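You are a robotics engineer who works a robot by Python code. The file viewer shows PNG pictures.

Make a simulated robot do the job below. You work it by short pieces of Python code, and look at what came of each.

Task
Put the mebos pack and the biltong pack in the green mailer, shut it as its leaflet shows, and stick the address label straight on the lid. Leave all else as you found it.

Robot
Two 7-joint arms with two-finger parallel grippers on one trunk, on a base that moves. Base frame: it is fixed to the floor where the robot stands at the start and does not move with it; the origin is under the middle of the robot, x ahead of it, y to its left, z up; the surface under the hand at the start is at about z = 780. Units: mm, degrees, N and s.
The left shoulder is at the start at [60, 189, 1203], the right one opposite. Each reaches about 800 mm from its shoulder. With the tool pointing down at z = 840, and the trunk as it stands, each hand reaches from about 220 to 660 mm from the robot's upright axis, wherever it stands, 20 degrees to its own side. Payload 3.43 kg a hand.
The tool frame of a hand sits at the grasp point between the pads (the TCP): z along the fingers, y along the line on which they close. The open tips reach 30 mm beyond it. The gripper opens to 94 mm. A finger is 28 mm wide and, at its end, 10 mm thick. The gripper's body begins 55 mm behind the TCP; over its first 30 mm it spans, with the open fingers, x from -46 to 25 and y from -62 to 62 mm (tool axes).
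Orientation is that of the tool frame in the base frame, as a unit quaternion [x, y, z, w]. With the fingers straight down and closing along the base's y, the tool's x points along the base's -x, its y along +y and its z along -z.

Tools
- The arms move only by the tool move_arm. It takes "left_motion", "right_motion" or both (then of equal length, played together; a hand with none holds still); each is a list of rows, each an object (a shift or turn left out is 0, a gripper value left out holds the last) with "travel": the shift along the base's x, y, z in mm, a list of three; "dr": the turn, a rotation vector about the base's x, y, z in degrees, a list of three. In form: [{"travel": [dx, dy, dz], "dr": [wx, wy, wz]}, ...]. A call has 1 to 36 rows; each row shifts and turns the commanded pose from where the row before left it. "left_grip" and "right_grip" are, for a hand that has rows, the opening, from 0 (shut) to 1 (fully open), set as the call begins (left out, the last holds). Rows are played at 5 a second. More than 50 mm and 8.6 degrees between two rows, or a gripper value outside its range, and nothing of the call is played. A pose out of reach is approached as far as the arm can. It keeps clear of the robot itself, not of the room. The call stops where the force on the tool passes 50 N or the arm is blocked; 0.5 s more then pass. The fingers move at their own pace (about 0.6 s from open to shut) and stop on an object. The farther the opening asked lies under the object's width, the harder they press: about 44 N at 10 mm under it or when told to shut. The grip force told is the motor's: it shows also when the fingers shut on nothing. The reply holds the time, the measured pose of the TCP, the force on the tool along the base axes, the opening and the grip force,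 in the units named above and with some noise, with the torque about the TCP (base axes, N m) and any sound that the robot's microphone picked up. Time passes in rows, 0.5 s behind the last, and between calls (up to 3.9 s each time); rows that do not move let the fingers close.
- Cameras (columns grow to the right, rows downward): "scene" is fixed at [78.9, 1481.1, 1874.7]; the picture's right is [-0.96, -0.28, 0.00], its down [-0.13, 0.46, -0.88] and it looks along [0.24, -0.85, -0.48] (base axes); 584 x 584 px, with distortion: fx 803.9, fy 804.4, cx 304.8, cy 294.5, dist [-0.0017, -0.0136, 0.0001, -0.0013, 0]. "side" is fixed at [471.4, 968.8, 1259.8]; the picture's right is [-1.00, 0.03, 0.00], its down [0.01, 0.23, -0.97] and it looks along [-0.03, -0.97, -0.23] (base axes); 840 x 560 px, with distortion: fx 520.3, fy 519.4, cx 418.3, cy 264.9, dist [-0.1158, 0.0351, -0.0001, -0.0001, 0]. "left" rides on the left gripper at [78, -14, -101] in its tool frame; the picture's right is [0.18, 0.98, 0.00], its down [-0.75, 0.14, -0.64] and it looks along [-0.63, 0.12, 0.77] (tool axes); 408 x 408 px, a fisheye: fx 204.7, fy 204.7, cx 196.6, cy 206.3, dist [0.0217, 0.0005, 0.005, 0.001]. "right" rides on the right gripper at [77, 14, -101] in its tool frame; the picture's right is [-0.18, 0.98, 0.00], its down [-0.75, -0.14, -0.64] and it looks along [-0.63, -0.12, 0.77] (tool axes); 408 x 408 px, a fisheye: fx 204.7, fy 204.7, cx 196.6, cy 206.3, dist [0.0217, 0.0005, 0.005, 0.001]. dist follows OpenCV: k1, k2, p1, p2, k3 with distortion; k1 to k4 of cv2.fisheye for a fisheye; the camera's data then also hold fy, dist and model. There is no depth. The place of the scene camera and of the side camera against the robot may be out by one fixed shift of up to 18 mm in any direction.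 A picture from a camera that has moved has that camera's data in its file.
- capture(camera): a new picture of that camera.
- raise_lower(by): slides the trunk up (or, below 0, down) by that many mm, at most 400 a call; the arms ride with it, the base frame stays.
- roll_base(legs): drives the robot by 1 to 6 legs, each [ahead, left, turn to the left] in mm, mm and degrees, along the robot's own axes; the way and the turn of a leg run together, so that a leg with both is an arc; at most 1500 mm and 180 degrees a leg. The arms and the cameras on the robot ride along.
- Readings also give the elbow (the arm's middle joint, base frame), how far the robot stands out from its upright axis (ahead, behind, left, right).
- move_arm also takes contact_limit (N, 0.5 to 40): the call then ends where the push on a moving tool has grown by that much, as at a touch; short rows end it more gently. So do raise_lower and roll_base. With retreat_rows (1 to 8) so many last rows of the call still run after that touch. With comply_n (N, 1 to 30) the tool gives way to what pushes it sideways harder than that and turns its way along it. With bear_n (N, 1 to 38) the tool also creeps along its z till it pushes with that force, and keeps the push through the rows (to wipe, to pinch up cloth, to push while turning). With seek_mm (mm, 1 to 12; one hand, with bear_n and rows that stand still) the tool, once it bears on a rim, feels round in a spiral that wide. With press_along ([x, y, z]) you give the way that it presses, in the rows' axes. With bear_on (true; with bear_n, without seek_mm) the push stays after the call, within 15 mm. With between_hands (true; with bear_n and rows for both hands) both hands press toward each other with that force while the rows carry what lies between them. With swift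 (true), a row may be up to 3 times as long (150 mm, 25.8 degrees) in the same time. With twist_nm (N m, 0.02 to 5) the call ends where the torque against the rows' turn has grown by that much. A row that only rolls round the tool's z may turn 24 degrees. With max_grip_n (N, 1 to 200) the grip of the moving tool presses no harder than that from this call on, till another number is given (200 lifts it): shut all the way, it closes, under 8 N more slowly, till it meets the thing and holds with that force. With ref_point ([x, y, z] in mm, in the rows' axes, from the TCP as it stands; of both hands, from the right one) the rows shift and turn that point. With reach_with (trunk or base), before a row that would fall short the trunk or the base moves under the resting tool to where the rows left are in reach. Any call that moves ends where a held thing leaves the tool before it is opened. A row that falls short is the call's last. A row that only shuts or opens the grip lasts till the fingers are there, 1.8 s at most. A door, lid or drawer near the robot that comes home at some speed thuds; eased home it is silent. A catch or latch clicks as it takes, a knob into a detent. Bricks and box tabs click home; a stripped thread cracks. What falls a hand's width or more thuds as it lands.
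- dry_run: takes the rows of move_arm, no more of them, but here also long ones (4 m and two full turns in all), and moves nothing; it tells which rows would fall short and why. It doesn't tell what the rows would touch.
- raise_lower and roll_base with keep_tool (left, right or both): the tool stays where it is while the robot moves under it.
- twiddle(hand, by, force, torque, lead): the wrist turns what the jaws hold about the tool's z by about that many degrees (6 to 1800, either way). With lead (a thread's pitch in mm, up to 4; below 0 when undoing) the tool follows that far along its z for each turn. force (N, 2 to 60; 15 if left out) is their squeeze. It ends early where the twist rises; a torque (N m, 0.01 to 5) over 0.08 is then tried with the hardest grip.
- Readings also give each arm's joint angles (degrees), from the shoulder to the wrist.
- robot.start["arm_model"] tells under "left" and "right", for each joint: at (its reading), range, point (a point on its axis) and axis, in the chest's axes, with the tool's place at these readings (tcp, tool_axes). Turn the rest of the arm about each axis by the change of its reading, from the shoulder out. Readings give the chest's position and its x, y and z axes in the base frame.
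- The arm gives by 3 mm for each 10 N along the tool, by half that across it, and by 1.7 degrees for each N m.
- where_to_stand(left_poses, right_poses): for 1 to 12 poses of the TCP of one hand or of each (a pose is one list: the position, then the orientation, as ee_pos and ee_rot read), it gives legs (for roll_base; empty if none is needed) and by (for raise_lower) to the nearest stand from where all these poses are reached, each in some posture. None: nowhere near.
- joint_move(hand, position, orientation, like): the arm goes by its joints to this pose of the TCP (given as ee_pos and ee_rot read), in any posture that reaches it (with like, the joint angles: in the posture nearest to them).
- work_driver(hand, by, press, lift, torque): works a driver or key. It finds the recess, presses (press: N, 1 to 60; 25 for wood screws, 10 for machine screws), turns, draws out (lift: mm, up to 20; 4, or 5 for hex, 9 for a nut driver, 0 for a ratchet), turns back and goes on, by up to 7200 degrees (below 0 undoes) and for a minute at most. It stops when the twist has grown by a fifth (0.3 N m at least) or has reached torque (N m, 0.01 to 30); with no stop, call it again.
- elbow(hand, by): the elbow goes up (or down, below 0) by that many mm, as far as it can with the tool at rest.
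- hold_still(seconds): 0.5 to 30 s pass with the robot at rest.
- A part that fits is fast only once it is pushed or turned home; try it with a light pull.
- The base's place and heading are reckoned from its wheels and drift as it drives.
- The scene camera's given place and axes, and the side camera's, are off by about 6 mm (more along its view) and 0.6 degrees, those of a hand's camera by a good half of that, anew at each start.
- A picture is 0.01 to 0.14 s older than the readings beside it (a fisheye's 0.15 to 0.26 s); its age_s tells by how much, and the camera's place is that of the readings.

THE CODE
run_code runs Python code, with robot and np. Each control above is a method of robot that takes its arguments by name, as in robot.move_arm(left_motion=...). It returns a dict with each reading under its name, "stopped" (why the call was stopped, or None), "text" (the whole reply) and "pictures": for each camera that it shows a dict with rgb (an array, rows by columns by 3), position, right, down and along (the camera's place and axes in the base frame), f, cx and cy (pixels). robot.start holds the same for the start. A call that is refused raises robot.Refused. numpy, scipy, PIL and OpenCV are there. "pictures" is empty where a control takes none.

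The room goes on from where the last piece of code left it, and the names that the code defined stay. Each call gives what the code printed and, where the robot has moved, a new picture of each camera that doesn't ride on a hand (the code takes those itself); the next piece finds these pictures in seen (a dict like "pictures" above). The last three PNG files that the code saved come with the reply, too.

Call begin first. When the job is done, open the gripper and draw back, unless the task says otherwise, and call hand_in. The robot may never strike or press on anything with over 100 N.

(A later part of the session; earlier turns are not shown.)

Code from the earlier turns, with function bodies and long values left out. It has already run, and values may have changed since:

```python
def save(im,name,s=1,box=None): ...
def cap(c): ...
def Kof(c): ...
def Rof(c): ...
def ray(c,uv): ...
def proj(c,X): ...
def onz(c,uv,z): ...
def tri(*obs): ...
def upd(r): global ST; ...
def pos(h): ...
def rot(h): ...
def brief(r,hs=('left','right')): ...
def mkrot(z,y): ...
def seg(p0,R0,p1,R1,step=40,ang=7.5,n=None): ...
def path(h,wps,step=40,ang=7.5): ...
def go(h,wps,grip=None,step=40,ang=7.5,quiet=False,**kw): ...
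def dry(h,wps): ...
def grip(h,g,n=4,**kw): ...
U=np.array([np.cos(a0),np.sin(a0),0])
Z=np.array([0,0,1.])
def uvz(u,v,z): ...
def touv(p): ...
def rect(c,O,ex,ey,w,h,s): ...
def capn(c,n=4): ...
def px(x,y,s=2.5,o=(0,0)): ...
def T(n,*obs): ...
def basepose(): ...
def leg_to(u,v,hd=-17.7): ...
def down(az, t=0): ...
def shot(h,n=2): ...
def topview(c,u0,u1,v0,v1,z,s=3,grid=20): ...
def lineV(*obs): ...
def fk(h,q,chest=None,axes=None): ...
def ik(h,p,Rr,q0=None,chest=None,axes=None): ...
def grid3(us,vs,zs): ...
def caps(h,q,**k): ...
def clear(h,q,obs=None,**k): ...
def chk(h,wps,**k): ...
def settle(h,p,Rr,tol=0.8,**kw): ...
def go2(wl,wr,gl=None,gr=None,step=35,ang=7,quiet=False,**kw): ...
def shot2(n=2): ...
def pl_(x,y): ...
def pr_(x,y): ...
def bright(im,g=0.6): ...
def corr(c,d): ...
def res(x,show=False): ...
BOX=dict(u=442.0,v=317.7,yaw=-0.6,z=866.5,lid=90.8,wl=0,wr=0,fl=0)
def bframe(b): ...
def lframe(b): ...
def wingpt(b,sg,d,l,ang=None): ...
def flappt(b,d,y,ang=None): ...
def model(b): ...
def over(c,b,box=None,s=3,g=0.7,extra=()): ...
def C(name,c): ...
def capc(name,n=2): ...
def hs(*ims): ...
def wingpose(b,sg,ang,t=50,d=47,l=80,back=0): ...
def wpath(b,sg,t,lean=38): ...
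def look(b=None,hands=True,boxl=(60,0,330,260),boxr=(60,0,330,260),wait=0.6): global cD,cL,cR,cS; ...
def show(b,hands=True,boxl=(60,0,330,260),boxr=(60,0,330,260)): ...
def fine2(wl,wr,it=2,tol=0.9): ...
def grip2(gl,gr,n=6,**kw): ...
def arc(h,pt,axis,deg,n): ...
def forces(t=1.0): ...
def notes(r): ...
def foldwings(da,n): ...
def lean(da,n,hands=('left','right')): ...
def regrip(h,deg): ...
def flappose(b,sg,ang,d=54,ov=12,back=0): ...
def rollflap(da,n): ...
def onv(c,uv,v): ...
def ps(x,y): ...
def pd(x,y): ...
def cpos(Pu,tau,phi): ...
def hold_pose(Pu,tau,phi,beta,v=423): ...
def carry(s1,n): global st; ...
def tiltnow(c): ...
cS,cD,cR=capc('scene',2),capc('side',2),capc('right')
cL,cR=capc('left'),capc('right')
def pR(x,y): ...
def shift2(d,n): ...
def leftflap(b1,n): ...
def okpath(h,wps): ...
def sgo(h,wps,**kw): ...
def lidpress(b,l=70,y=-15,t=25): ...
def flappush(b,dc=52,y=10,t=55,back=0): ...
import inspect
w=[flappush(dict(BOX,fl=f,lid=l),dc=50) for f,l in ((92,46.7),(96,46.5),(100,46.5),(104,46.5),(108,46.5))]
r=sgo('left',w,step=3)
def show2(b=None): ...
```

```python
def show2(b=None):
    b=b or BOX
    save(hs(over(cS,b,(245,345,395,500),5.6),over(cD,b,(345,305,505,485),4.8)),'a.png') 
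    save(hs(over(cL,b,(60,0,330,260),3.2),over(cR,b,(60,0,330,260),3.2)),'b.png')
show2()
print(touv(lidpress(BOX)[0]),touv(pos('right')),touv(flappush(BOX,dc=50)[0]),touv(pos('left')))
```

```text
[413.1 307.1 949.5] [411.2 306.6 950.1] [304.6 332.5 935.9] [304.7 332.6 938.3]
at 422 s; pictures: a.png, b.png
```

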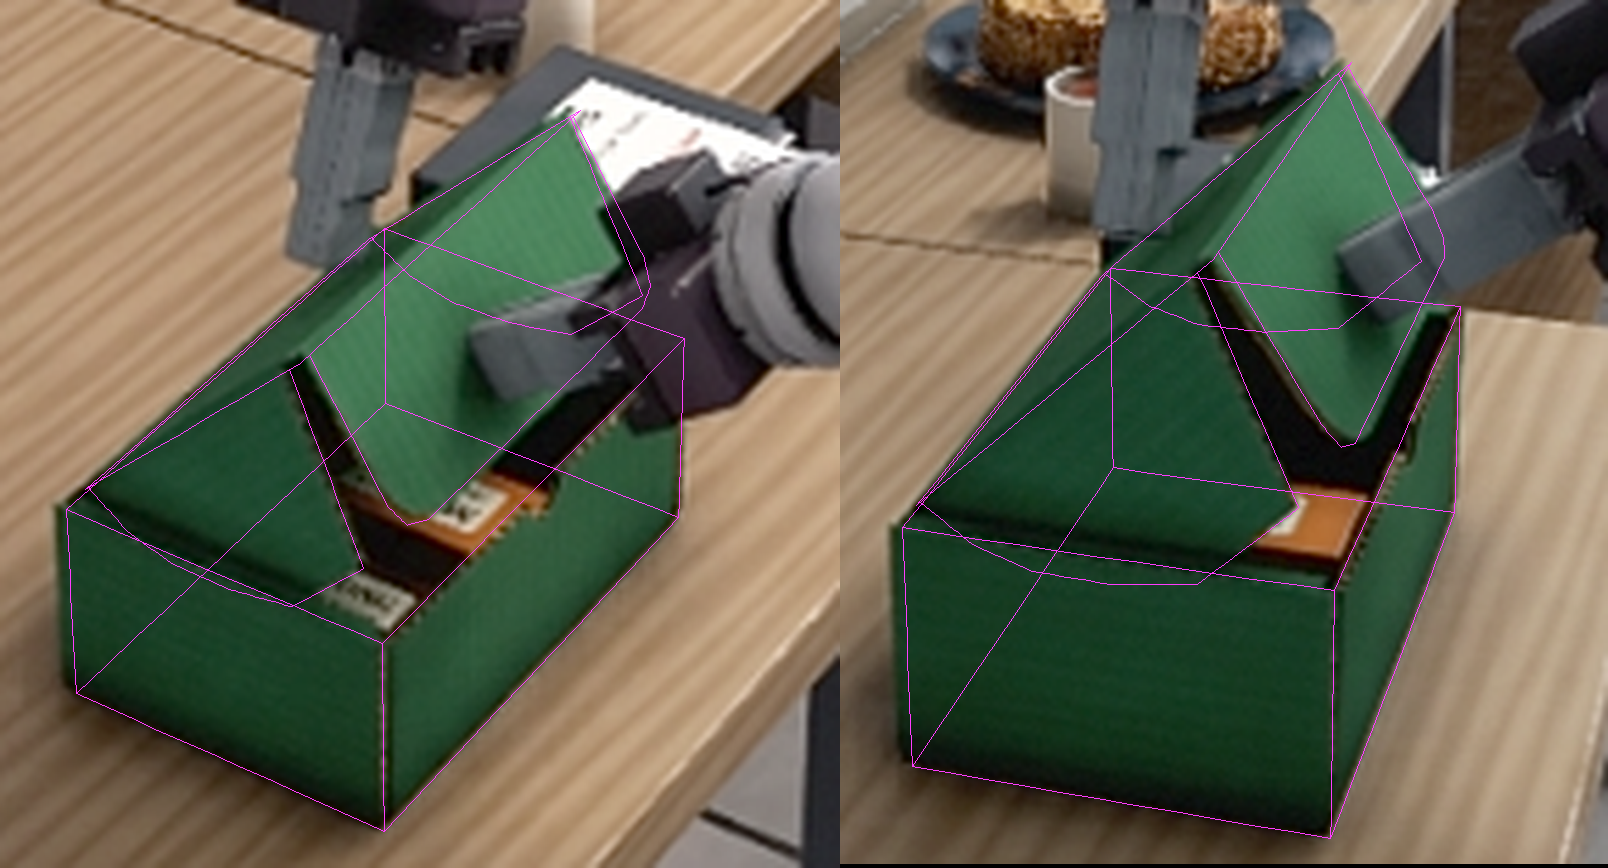

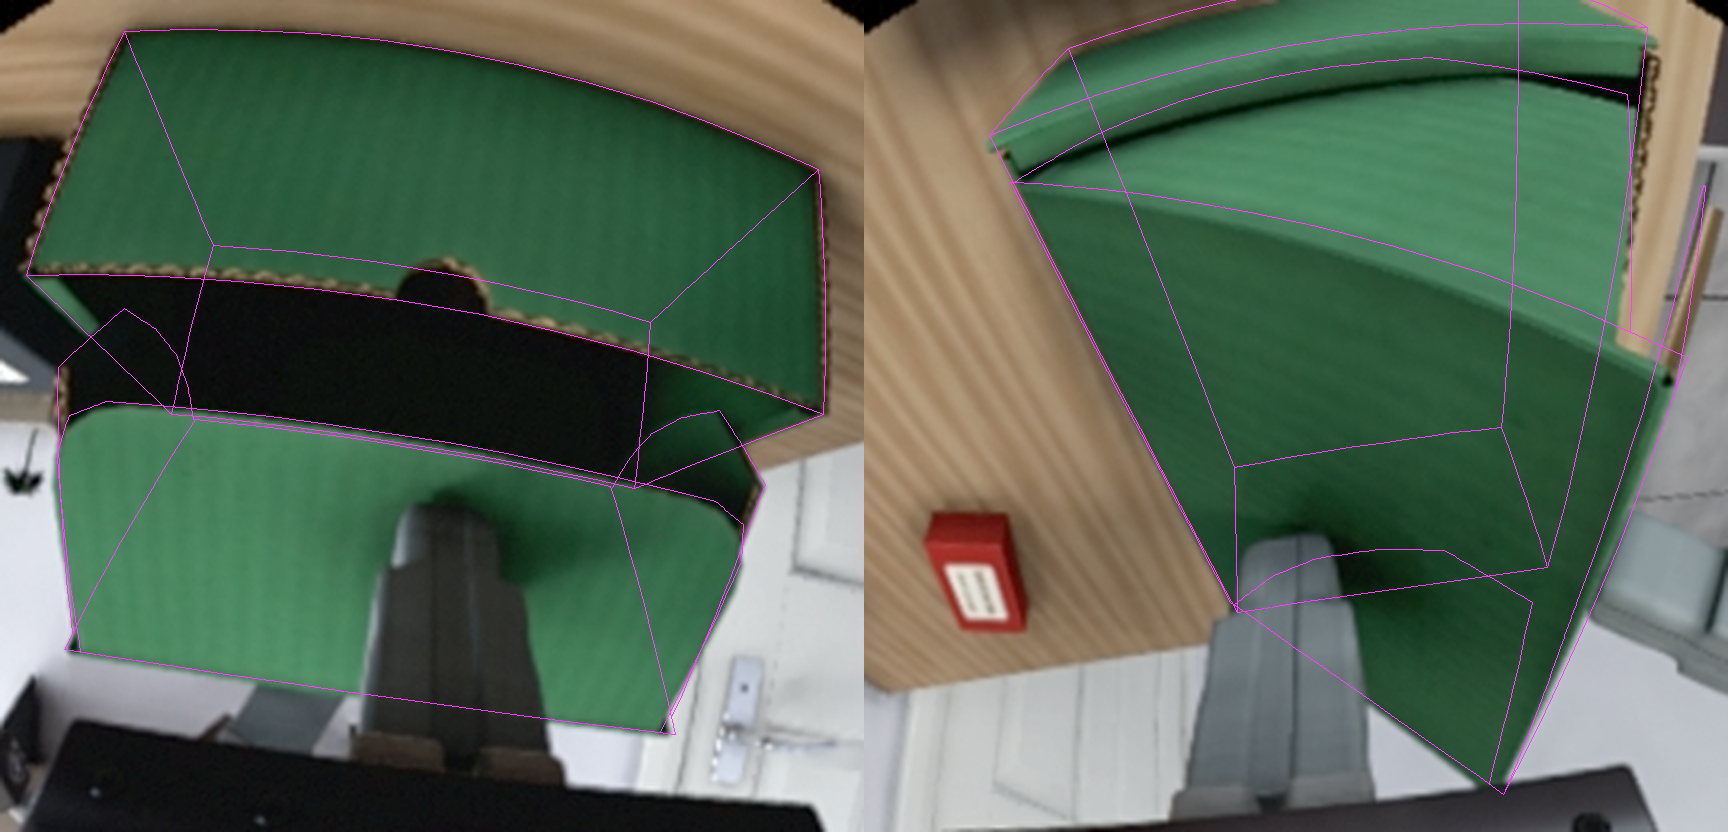

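```python
def both_to(l1,f1,n=8,b=None,du=0):
    b=b or BOX
    oL=pos('left')-flappush(b,dc=50)[0];oR=pos('right')-lidpress(b)[0]
    wl=[];wr=[]
    for s in np.linspace(0,1,n+1)[1:]:
        bb=dict(b,lid=b['lid']+s*(l1-b['lid']),fl=b['fl']+s*(f1-b['fl']),u=b['u']+s*du)
        p,Q=flappush(bb,dc=50);wl.append((p+oL,Q))
        p,Q=lidpress(bb);wr.append((p+oR,Q))
    assert okpath('left',wl) and okpath('right',wr)
    r=go2(wl,wr,step=6)
    BOX.update(lid=l1,fl=f1,u=b['u']+du)
    return r
r=both_to(37,112)
def look2(wait=0.6):
    global cS,cD,cL,cR
    upd(robot.hold_still(seconds=wait));cS,cD=capc('scene',1),capc('side',1);cL,cR=capc('left'),capc('right');show2()
look2()
```

```text
stopped=None t=423.7
 left p=[389.8, 225.5, 919.6] z=[0.78, -0.25, -0.57] y=[0.3, 0.95, 0.0] F=[-2.5, 0.9, 1.5] M=[-0.01, -0.03, 0.02] w=0.1 g=30.0 j=[-40.6, 53.9, 46.0, 89.8, 37.2, -62.7, 6.9]
 right p=[481.0, 168.8, 943.5] z=[0.12, 0.4, -0.91] y=[-0.95, 0.3, 0.0] F=[0.9, 0.5, 1.4] M=[0.0, -0.05, 0.0] w=0.1 g=27.3 j=[-11.0, 76.4, -9.3, 82.0, -134.0, -35.0, 61.5]
 # left joints allow a turn about the tool's z of: [180.0, -170.0]
 # right joints allow a turn about the tool's z of: [110.0, -230.0]
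at 424 s; pictures: scene, side, a.png, b.png
```

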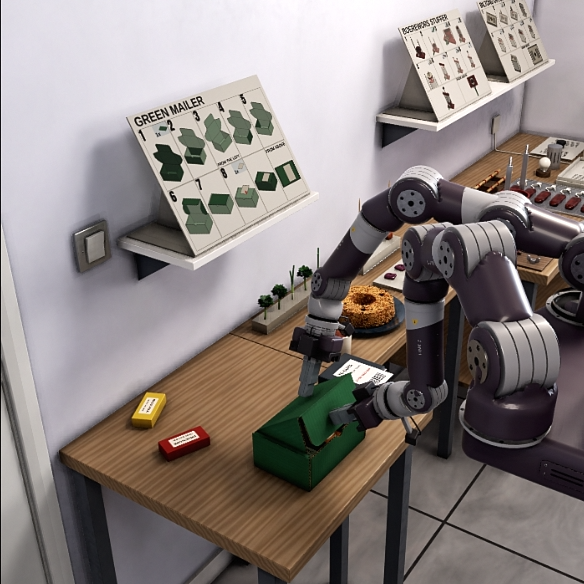

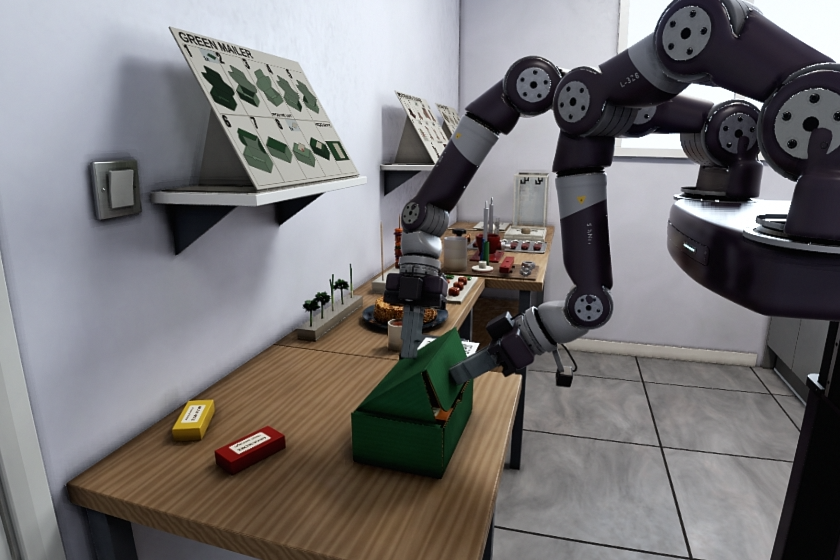

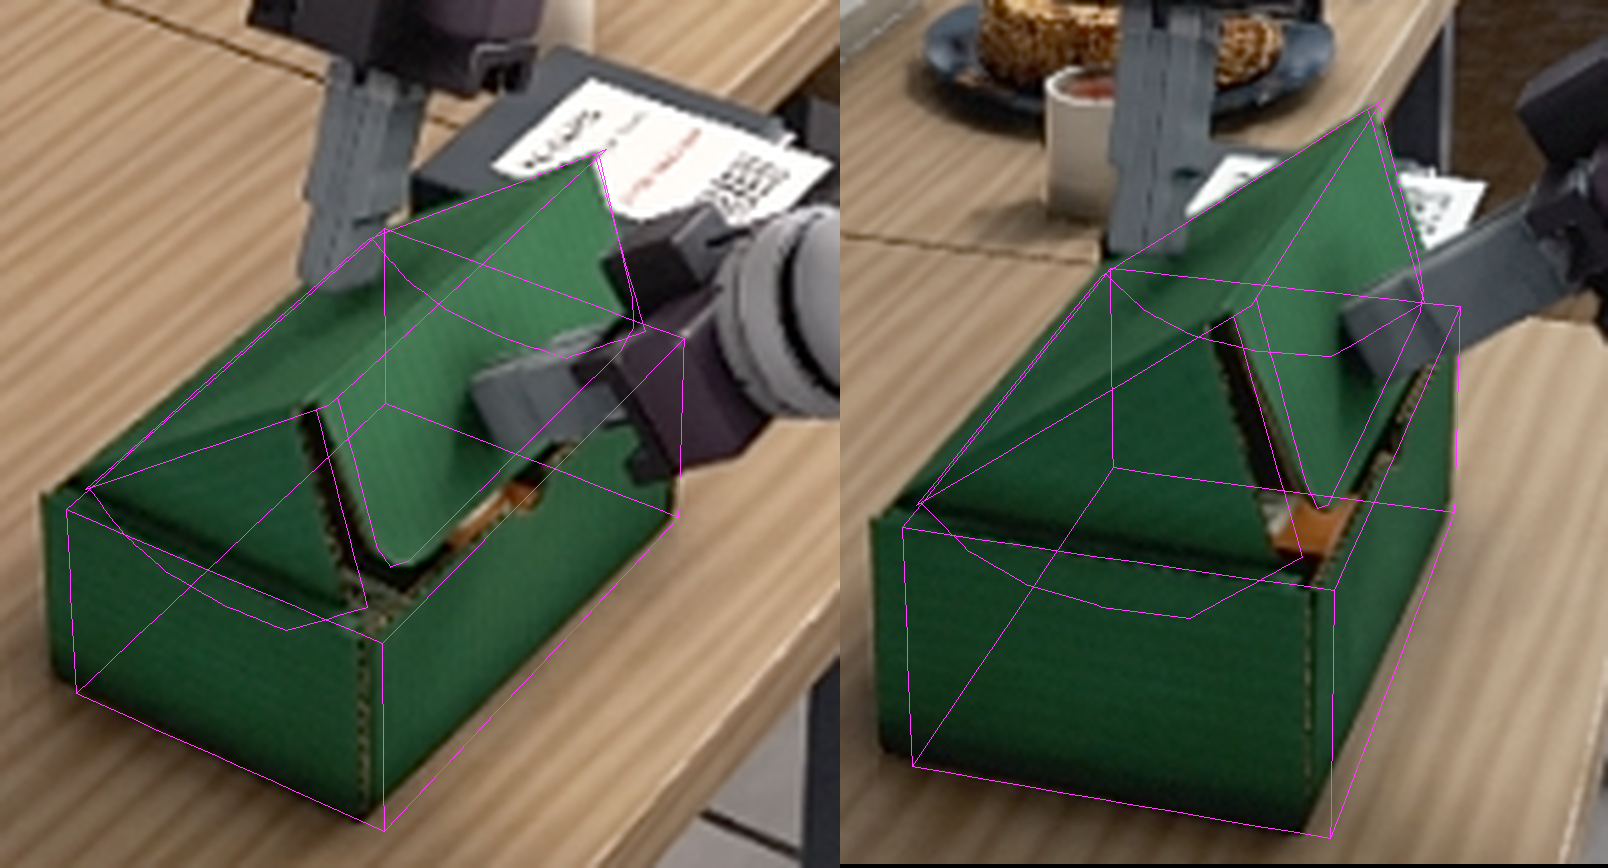

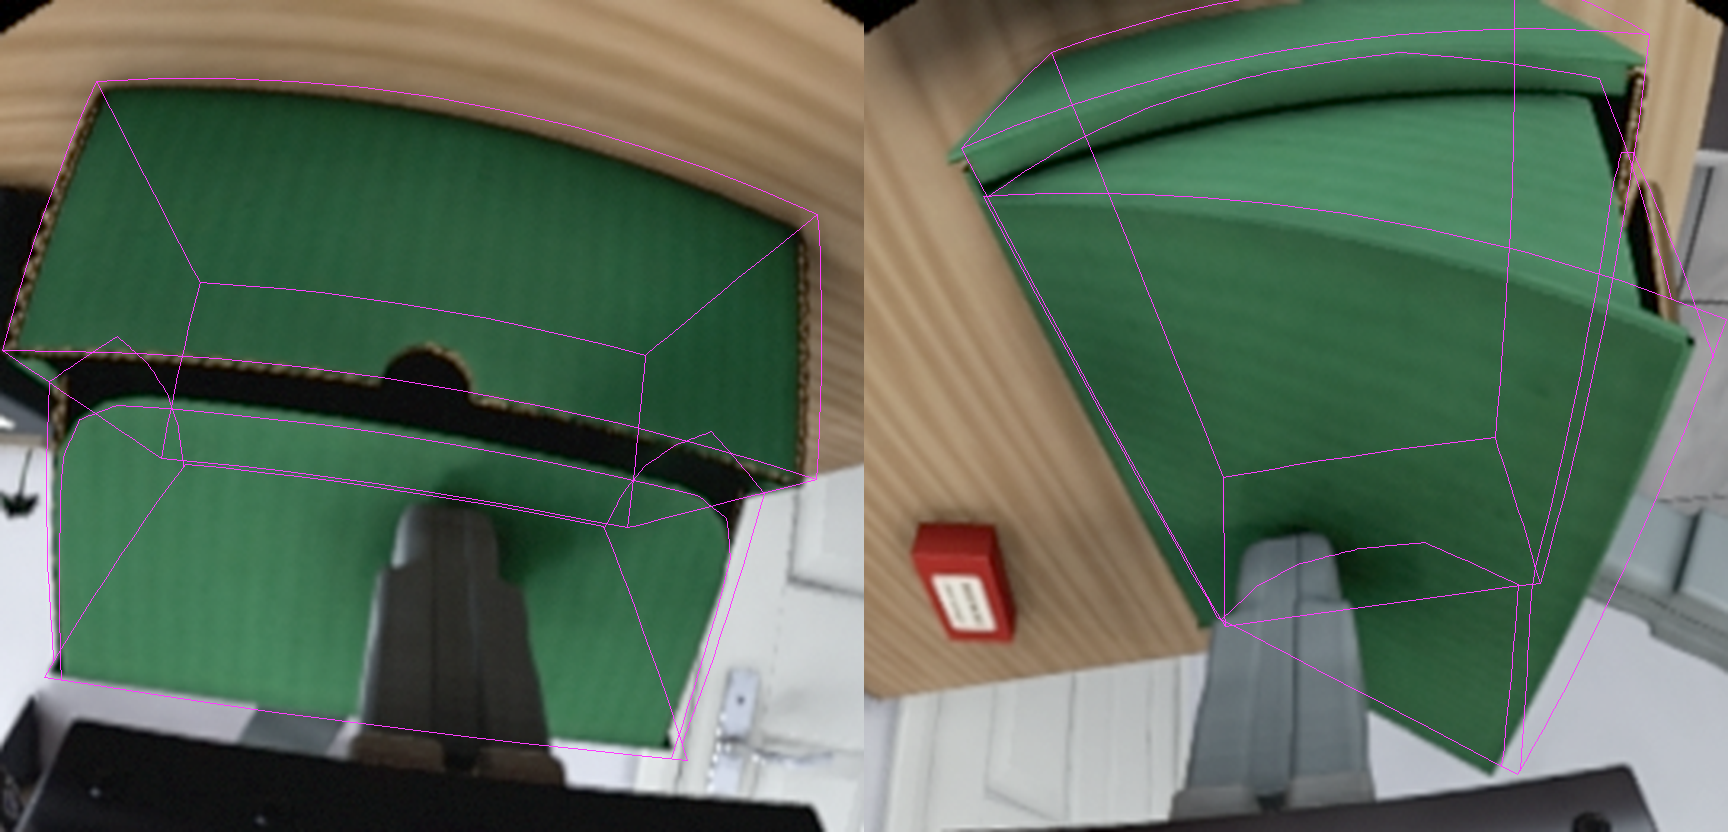

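```python
pL_hold=pos('left').copy()
r=sgo('left',[(pos('left')-U*20+Z*6,None)],step=4)
brief(r)
BOX.update(u=458.5,yaw=-2.2,lid=37,fl=82)
look2()
```

```text
stopped=None t=426.3
 left p=[373.1, 231.7, 925.8] z=[0.78, -0.25, -0.57] y=[0.3, 0.95, 0.0] F=[0.9, -0.6, 0.5] M=[0.01, 0.0, -0.01] w=0.1 g=29.5 j=[-43.5, 51.8, 47.7, 92.7, 39.0, -64.2, 9.1]
 right p=[480.9, 168.7, 943.3] z=[0.12, 0.4, -0.91] y=[-0.95, 0.3, 0.0] F=[-0.4, 0.1, 0.6] M=[0.01, 0.01, -0.02] w=0.1 g=27.1 j=[-11.0, 76.4, -9.3, 82.0, -134.0, -35.0, 61.5]
 # left joints allow a turn about the tool's z of: [180.0, -170.0]
at 427 s; pictures: scene, side, a.png, b.png
```

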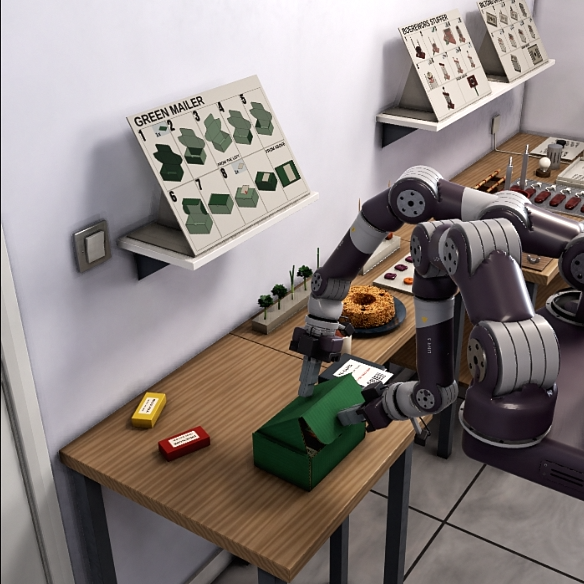

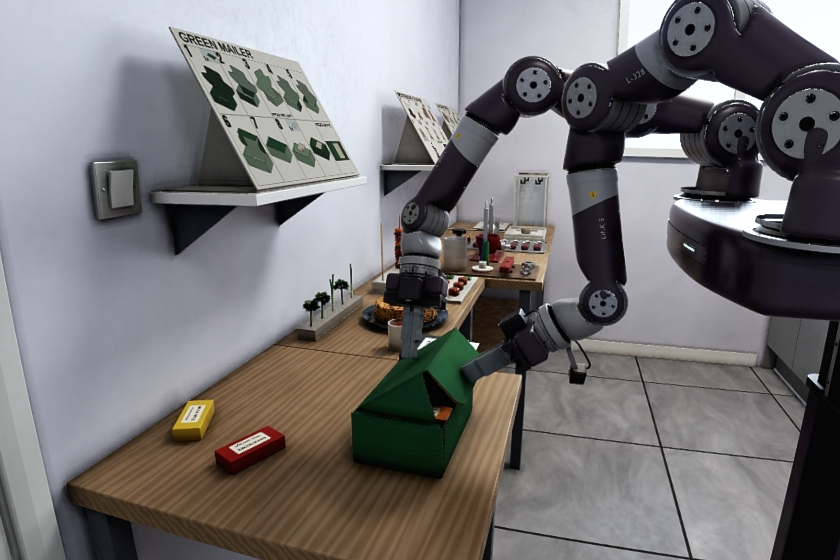

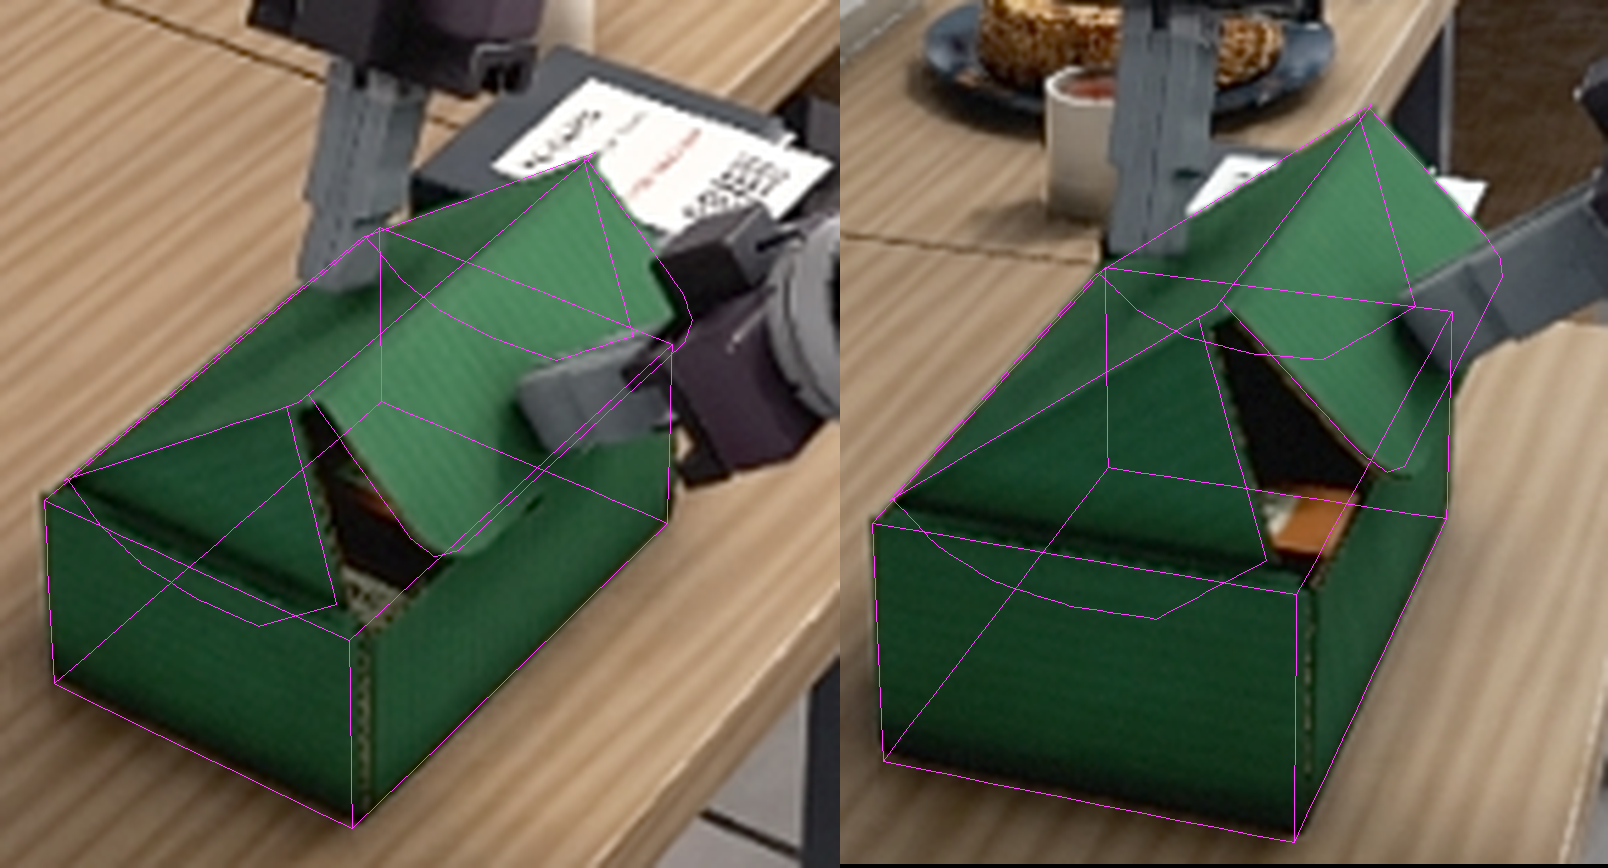

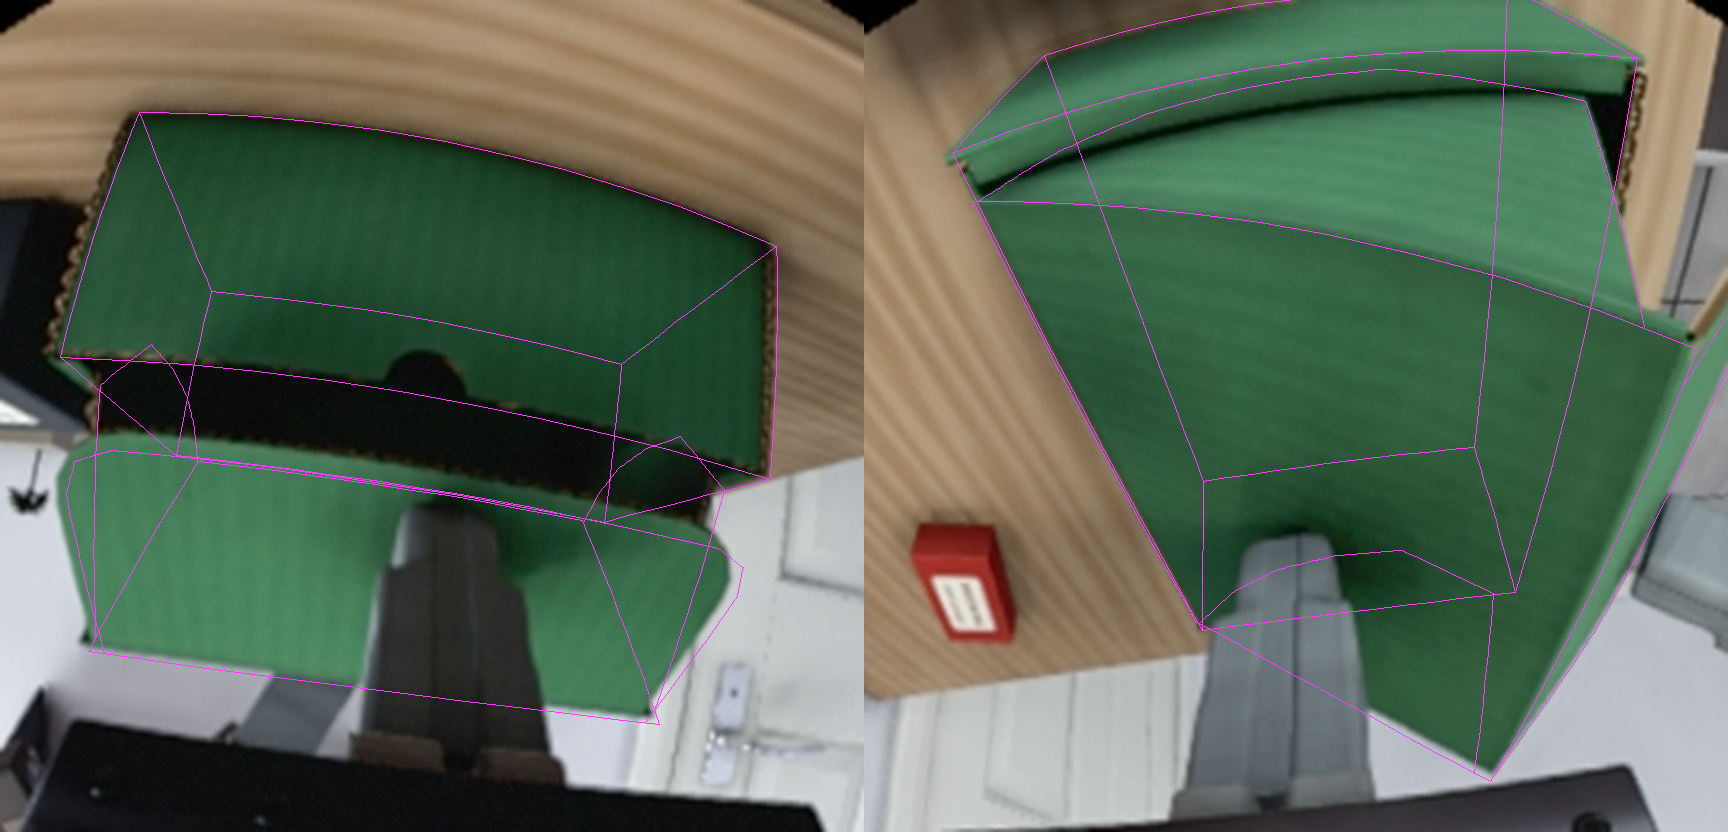

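```python
BOX.update(u=457.5,v=319.5,yaw=-1.8,lid=35.8,fl=83)
def backstop(b,gap=0,y=11,zt=848,t=25):
    O,eu,ev=bframe(b);Q=down(90+b['yaw'],t);z=Q.as_matrix()[:,2]
    tip=O+eu*(2+10.5+gap)+ev*y;tip[2]=zt
    return tip-30*z,Q
p,Q=backstop(BOX,gap=14)
w=[(pos('right')+Z*12+U*12,Q),(np.r_[p[:2],950],Q),(p,Q)]
print([touv(a).round(1) for a,_ in w],okpath('right',w))
r=sgo('right',w,step=20);brief(r,('right',))
look2()
```

```text
DRY: right hand would fall short: row 5 (row 5: the arm is stretched; short by 7.0 mm and 0.0 degrees; the last pose is in reach with the trunk moved by -50.0 mm; with reach_with the robot looks for a place from which the rows are in reach)
[array([418.8, 306.9, 955.3]), array([483.9, 317. , 950. ]), array([483.9, 317. , 875.2])] False
DRY: right hand would fall short: row 5 (row 5: the arm is stretched; short by 7.0 mm and 0.0 degrees; the last pose is in reach with the trunk moved by -50.0 mm; with reach_with the robot looks for a place from which the rows are in reach)
Traceback (most recent call last):
  File "code75", line 9, in <module>
    r=sgo('right',w,step=20);brief(r,('right',))
  File "code61", line 7, in sgo
    if not okpath(h,wps): raise RuntimeError('not in reach')
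                          ^^^^^^^^^^^^^^^^^^^^^^^^^^^^^^^^^^
RuntimeError: not in reach
at 427 s; pictures: scene, side
```

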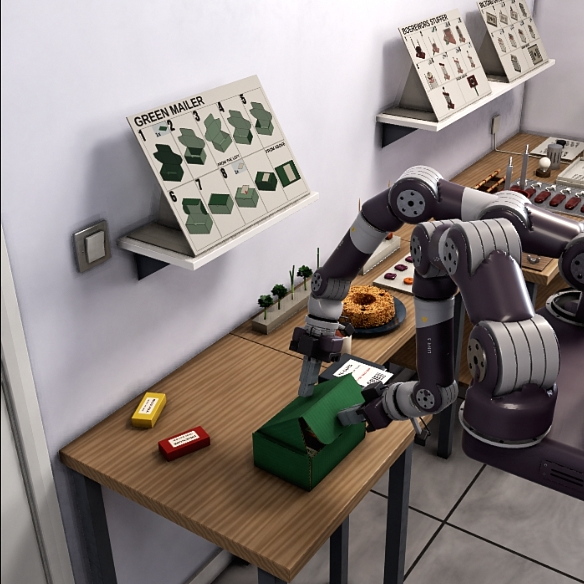

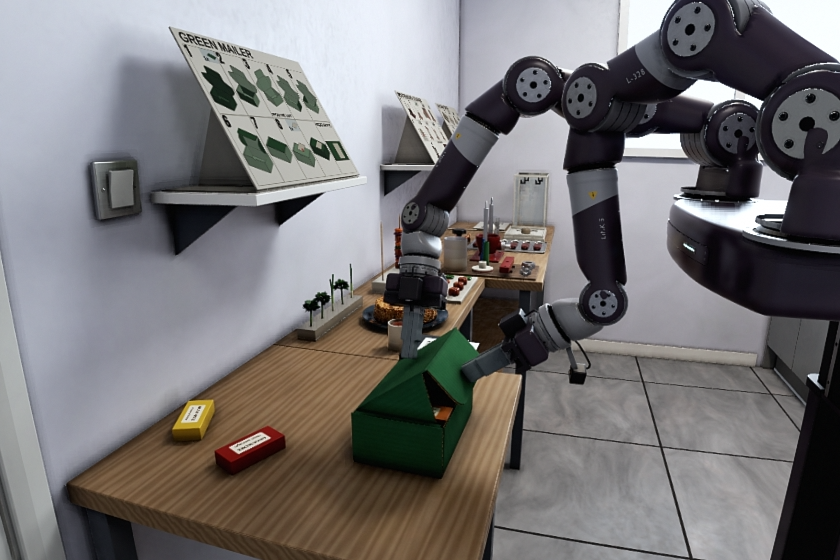

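```python
for t,gap,zt in ((35,10,850),(40,10,850),(30,8,852),(45,10,850)):
    p,Q=backstop(BOX,gap=gap,t=t,zt=zt)
    w=[(pos('right')+Z*15+U*15,None),(np.r_[p[:2],945],Q),(p,Q),backstop(BOX,gap=-4,t=t,zt=zt)]
    print(t,gap,zt,touv(p).round(1),okpath('right',w))
```

```text
35 10 850 [479.8 312.6 874.6] True
DRY: right hand would fall short: row 5 (row 5: the arm is stretched; short by 10.0 mm and 0.0 degrees; another posture of the arm reaches the last pose; with reach_with the robot looks for a place from which the rows are in reach)
40 10 850 [479.7 310.5 873. ] False
30 8 852 [477.9 314.9 878. ] True
DRY: right hand would fall short: row 5 (row 5: the arm is stretched; short by 19.0 mm and 0.0 degrees; another posture of the arm reaches the last pose; with reach_with the robot looks for a place from which the rows are in reach)
45 10 850 [479.7 308.6 871.2] False
at 427 s; pictures: scene, side
```

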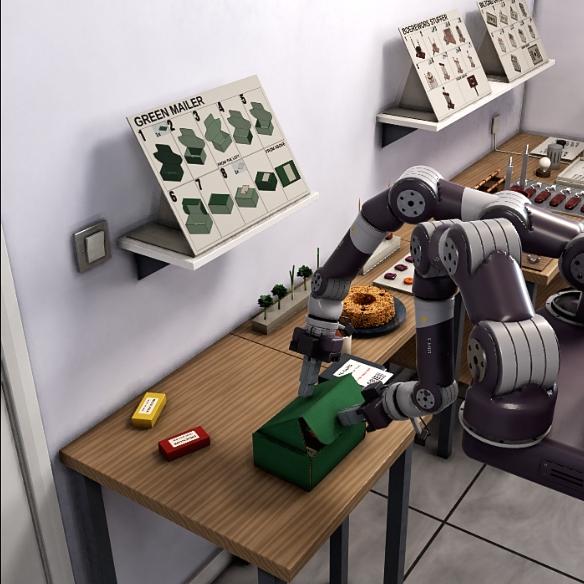

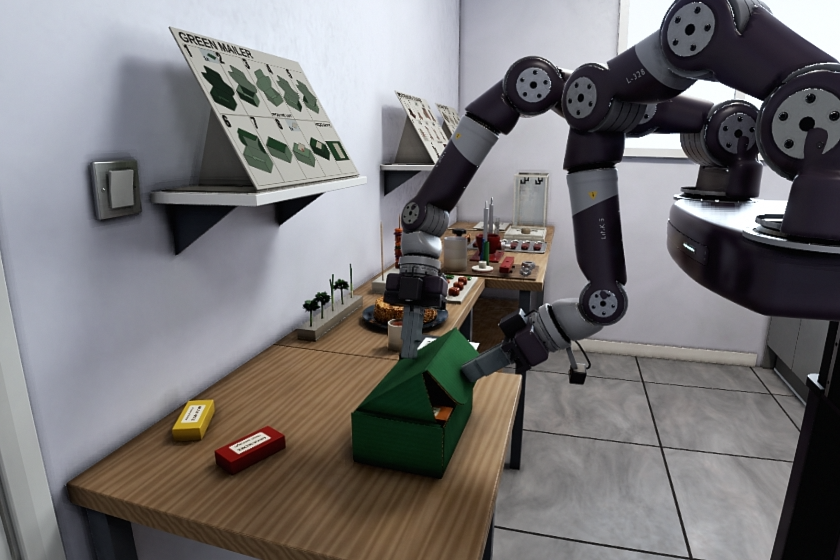

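```python
p,Q=backstop(BOX,gap=8,t=30,zt=852)
w=[(pos('right')+Z*15+U*15,None),(np.r_[p[:2],945],Q),(np.r_[p[:2],910],Q)]
r=sgo('right',w,step=20)
r=sgo('right',[(p,Q)],step=8,contact_limit=3);brief(r,('right',))
look2()
```

```text
stopped=None t=430.9
 right p=[549.5, 153.9, 878.6] z=[0.17, 0.47, -0.87] y=[-0.94, 0.33, -0.0] F=[0.7, 0.6, -0.5] M=[0.03, 0.01, -0.01] w=0.1 g=27.1 j=[-8.7, 106.3, -14.0, 34.6, -142.2, -53.6, 77.2]
 # right joints allow a turn about the tool's z of: [90.0, -250.0]
at 432 s; pictures: scene, side, a.png, b.png
```

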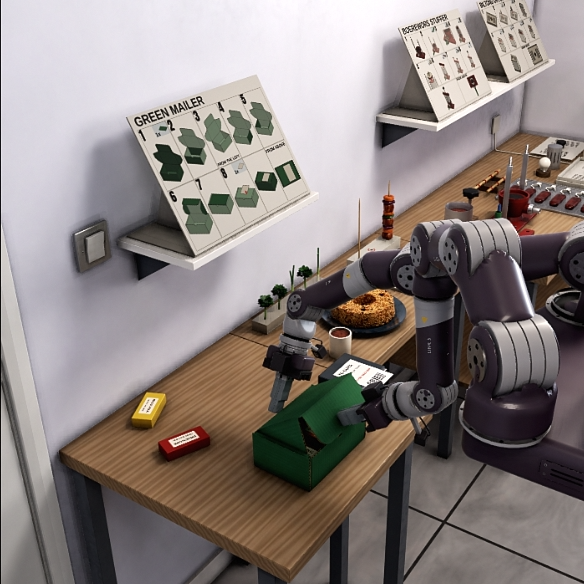

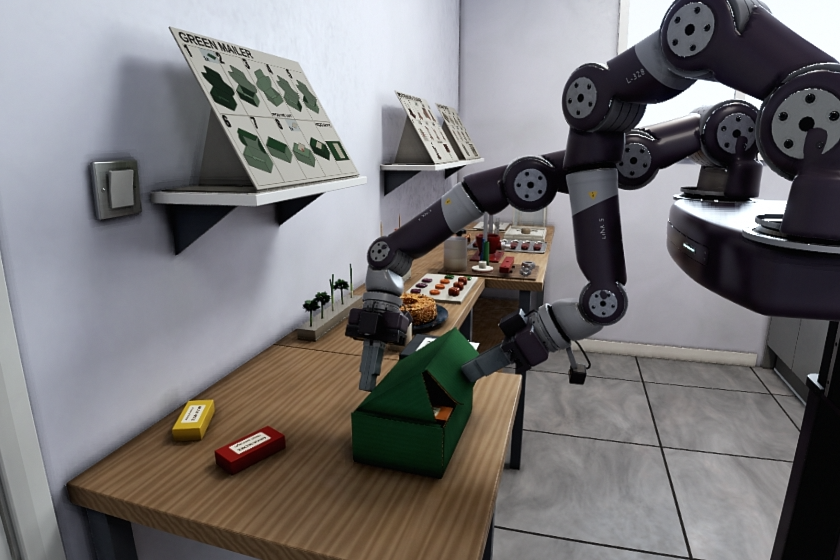

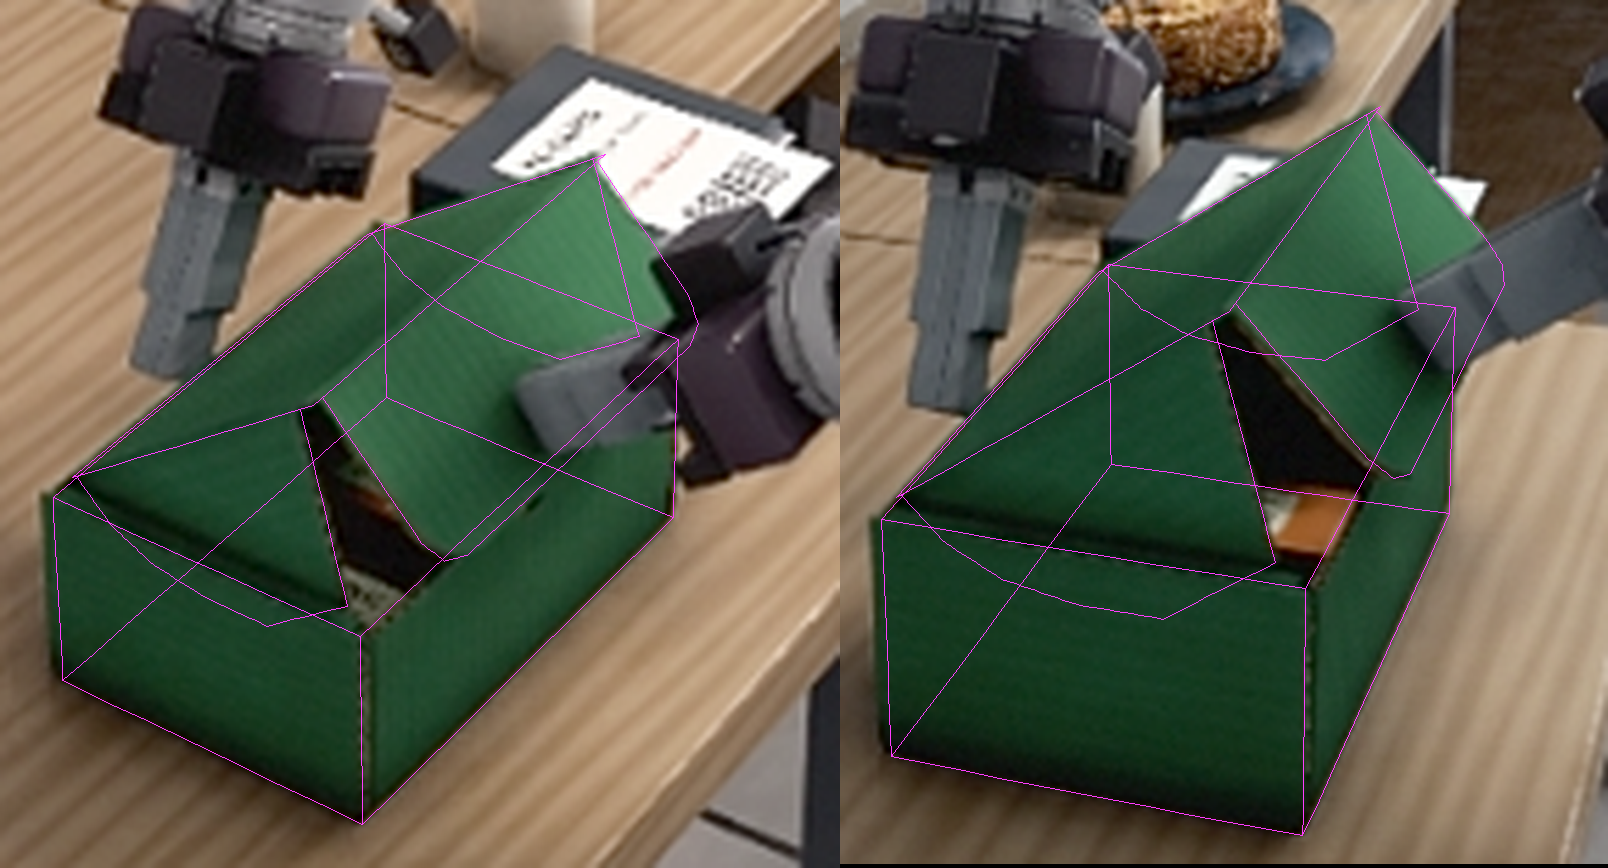

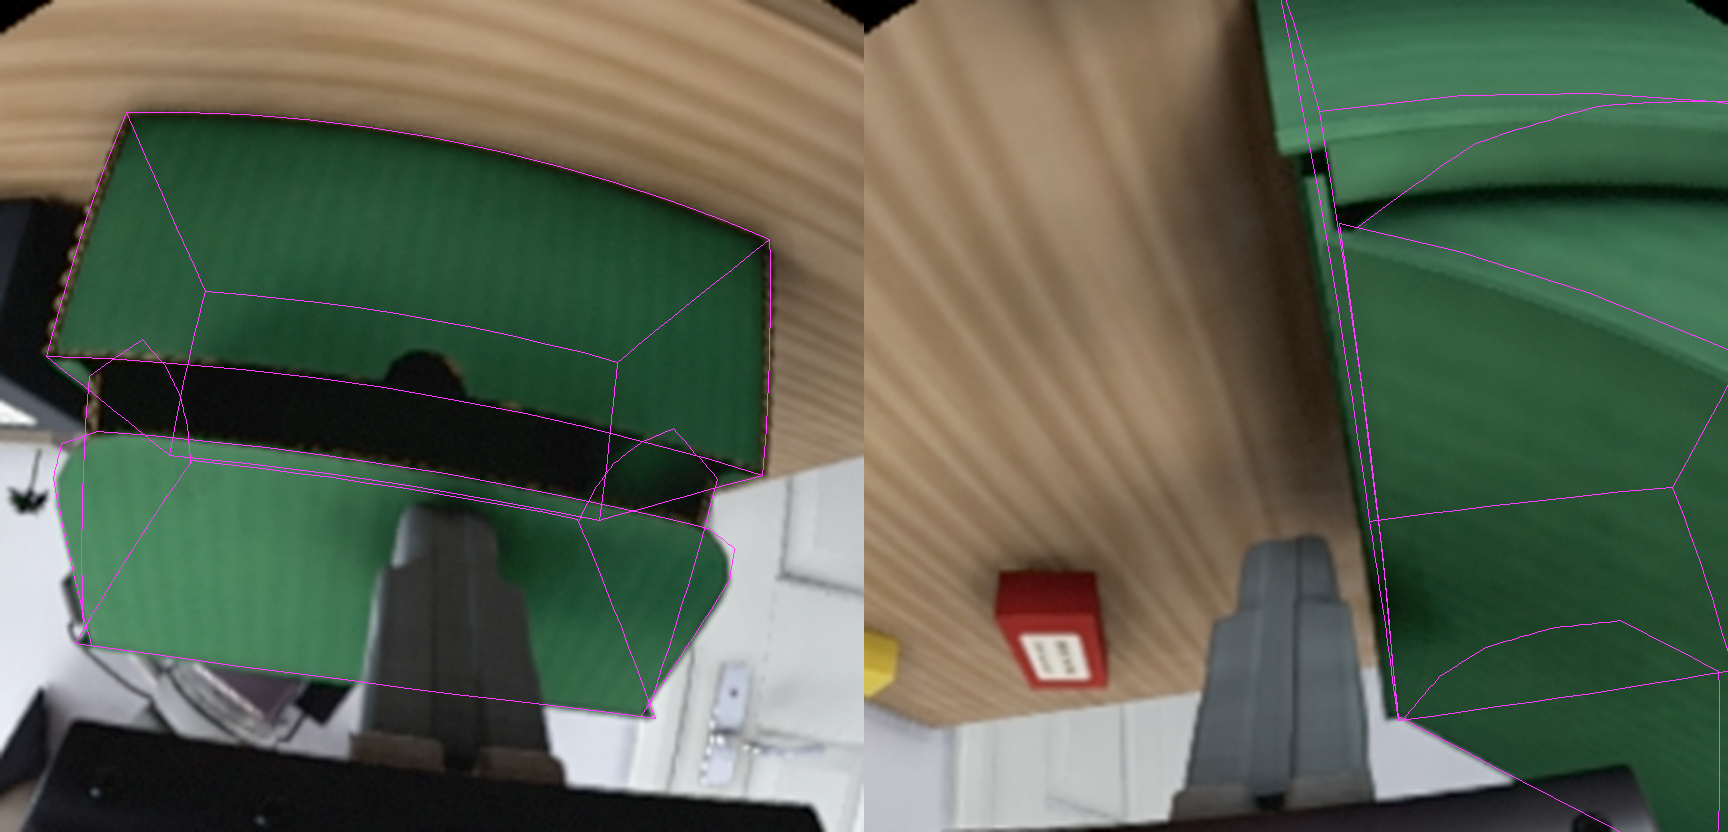

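```python
r=sgo('right',[backstop(BOX,gap=1,t=30,zt=852)],step=3)
BOX.update(v=320.5)
w=[flappush(dict(BOX,fl=f,lid=36.5),dc=50,y=6) for f in (80,86,92,97,102,106)]
print([touv(a).round(1) for a,_ in w],touv(pos('left')))
r=sgo('left',w,step=3);brief(r)
BOX.update(fl=106,lid=36.3)
look2()
```

```text
[array([286.7, 331.9, 931.7]), array([291.3, 331.7, 926.9]), array([296.2, 331.6, 922.8]), array([298.8, 331.5, 921. ]), array([301.5, 331.4, 919.3]), array([303.8, 331.3, 918. ])] [285.1 334.3 925.6]
stopped=None t=435.5
 left p=[387.0, 223.7, 917.1] z=[0.77, -0.27, -0.57] y=[0.33, 0.94, -0.0] F=[-1.4, 2.1, 1.6] M=[-0.02, -0.05, 0.03] w=0.1 g=29.4 j=[-40.7, 54.0, 46.7, 89.7, 35.6, -63.5, 7.4]
 right p=[544.9, 158.7, 878.3] z=[0.17, 0.47, -0.87] y=[-0.94, 0.33, -0.0] F=[0.6, -0.7, 0.0] M=[-0.03, -0.03, -0.03] w=0.1 g=26.9 j=[-9.0, 103.4, -13.1, 40.0, -140.5, -50.8, 74.7]
 # left joints allow a turn about the tool's z of: [180.0, -170.0]
at 436 s; pictures: scene, side, a.png, b.png
```

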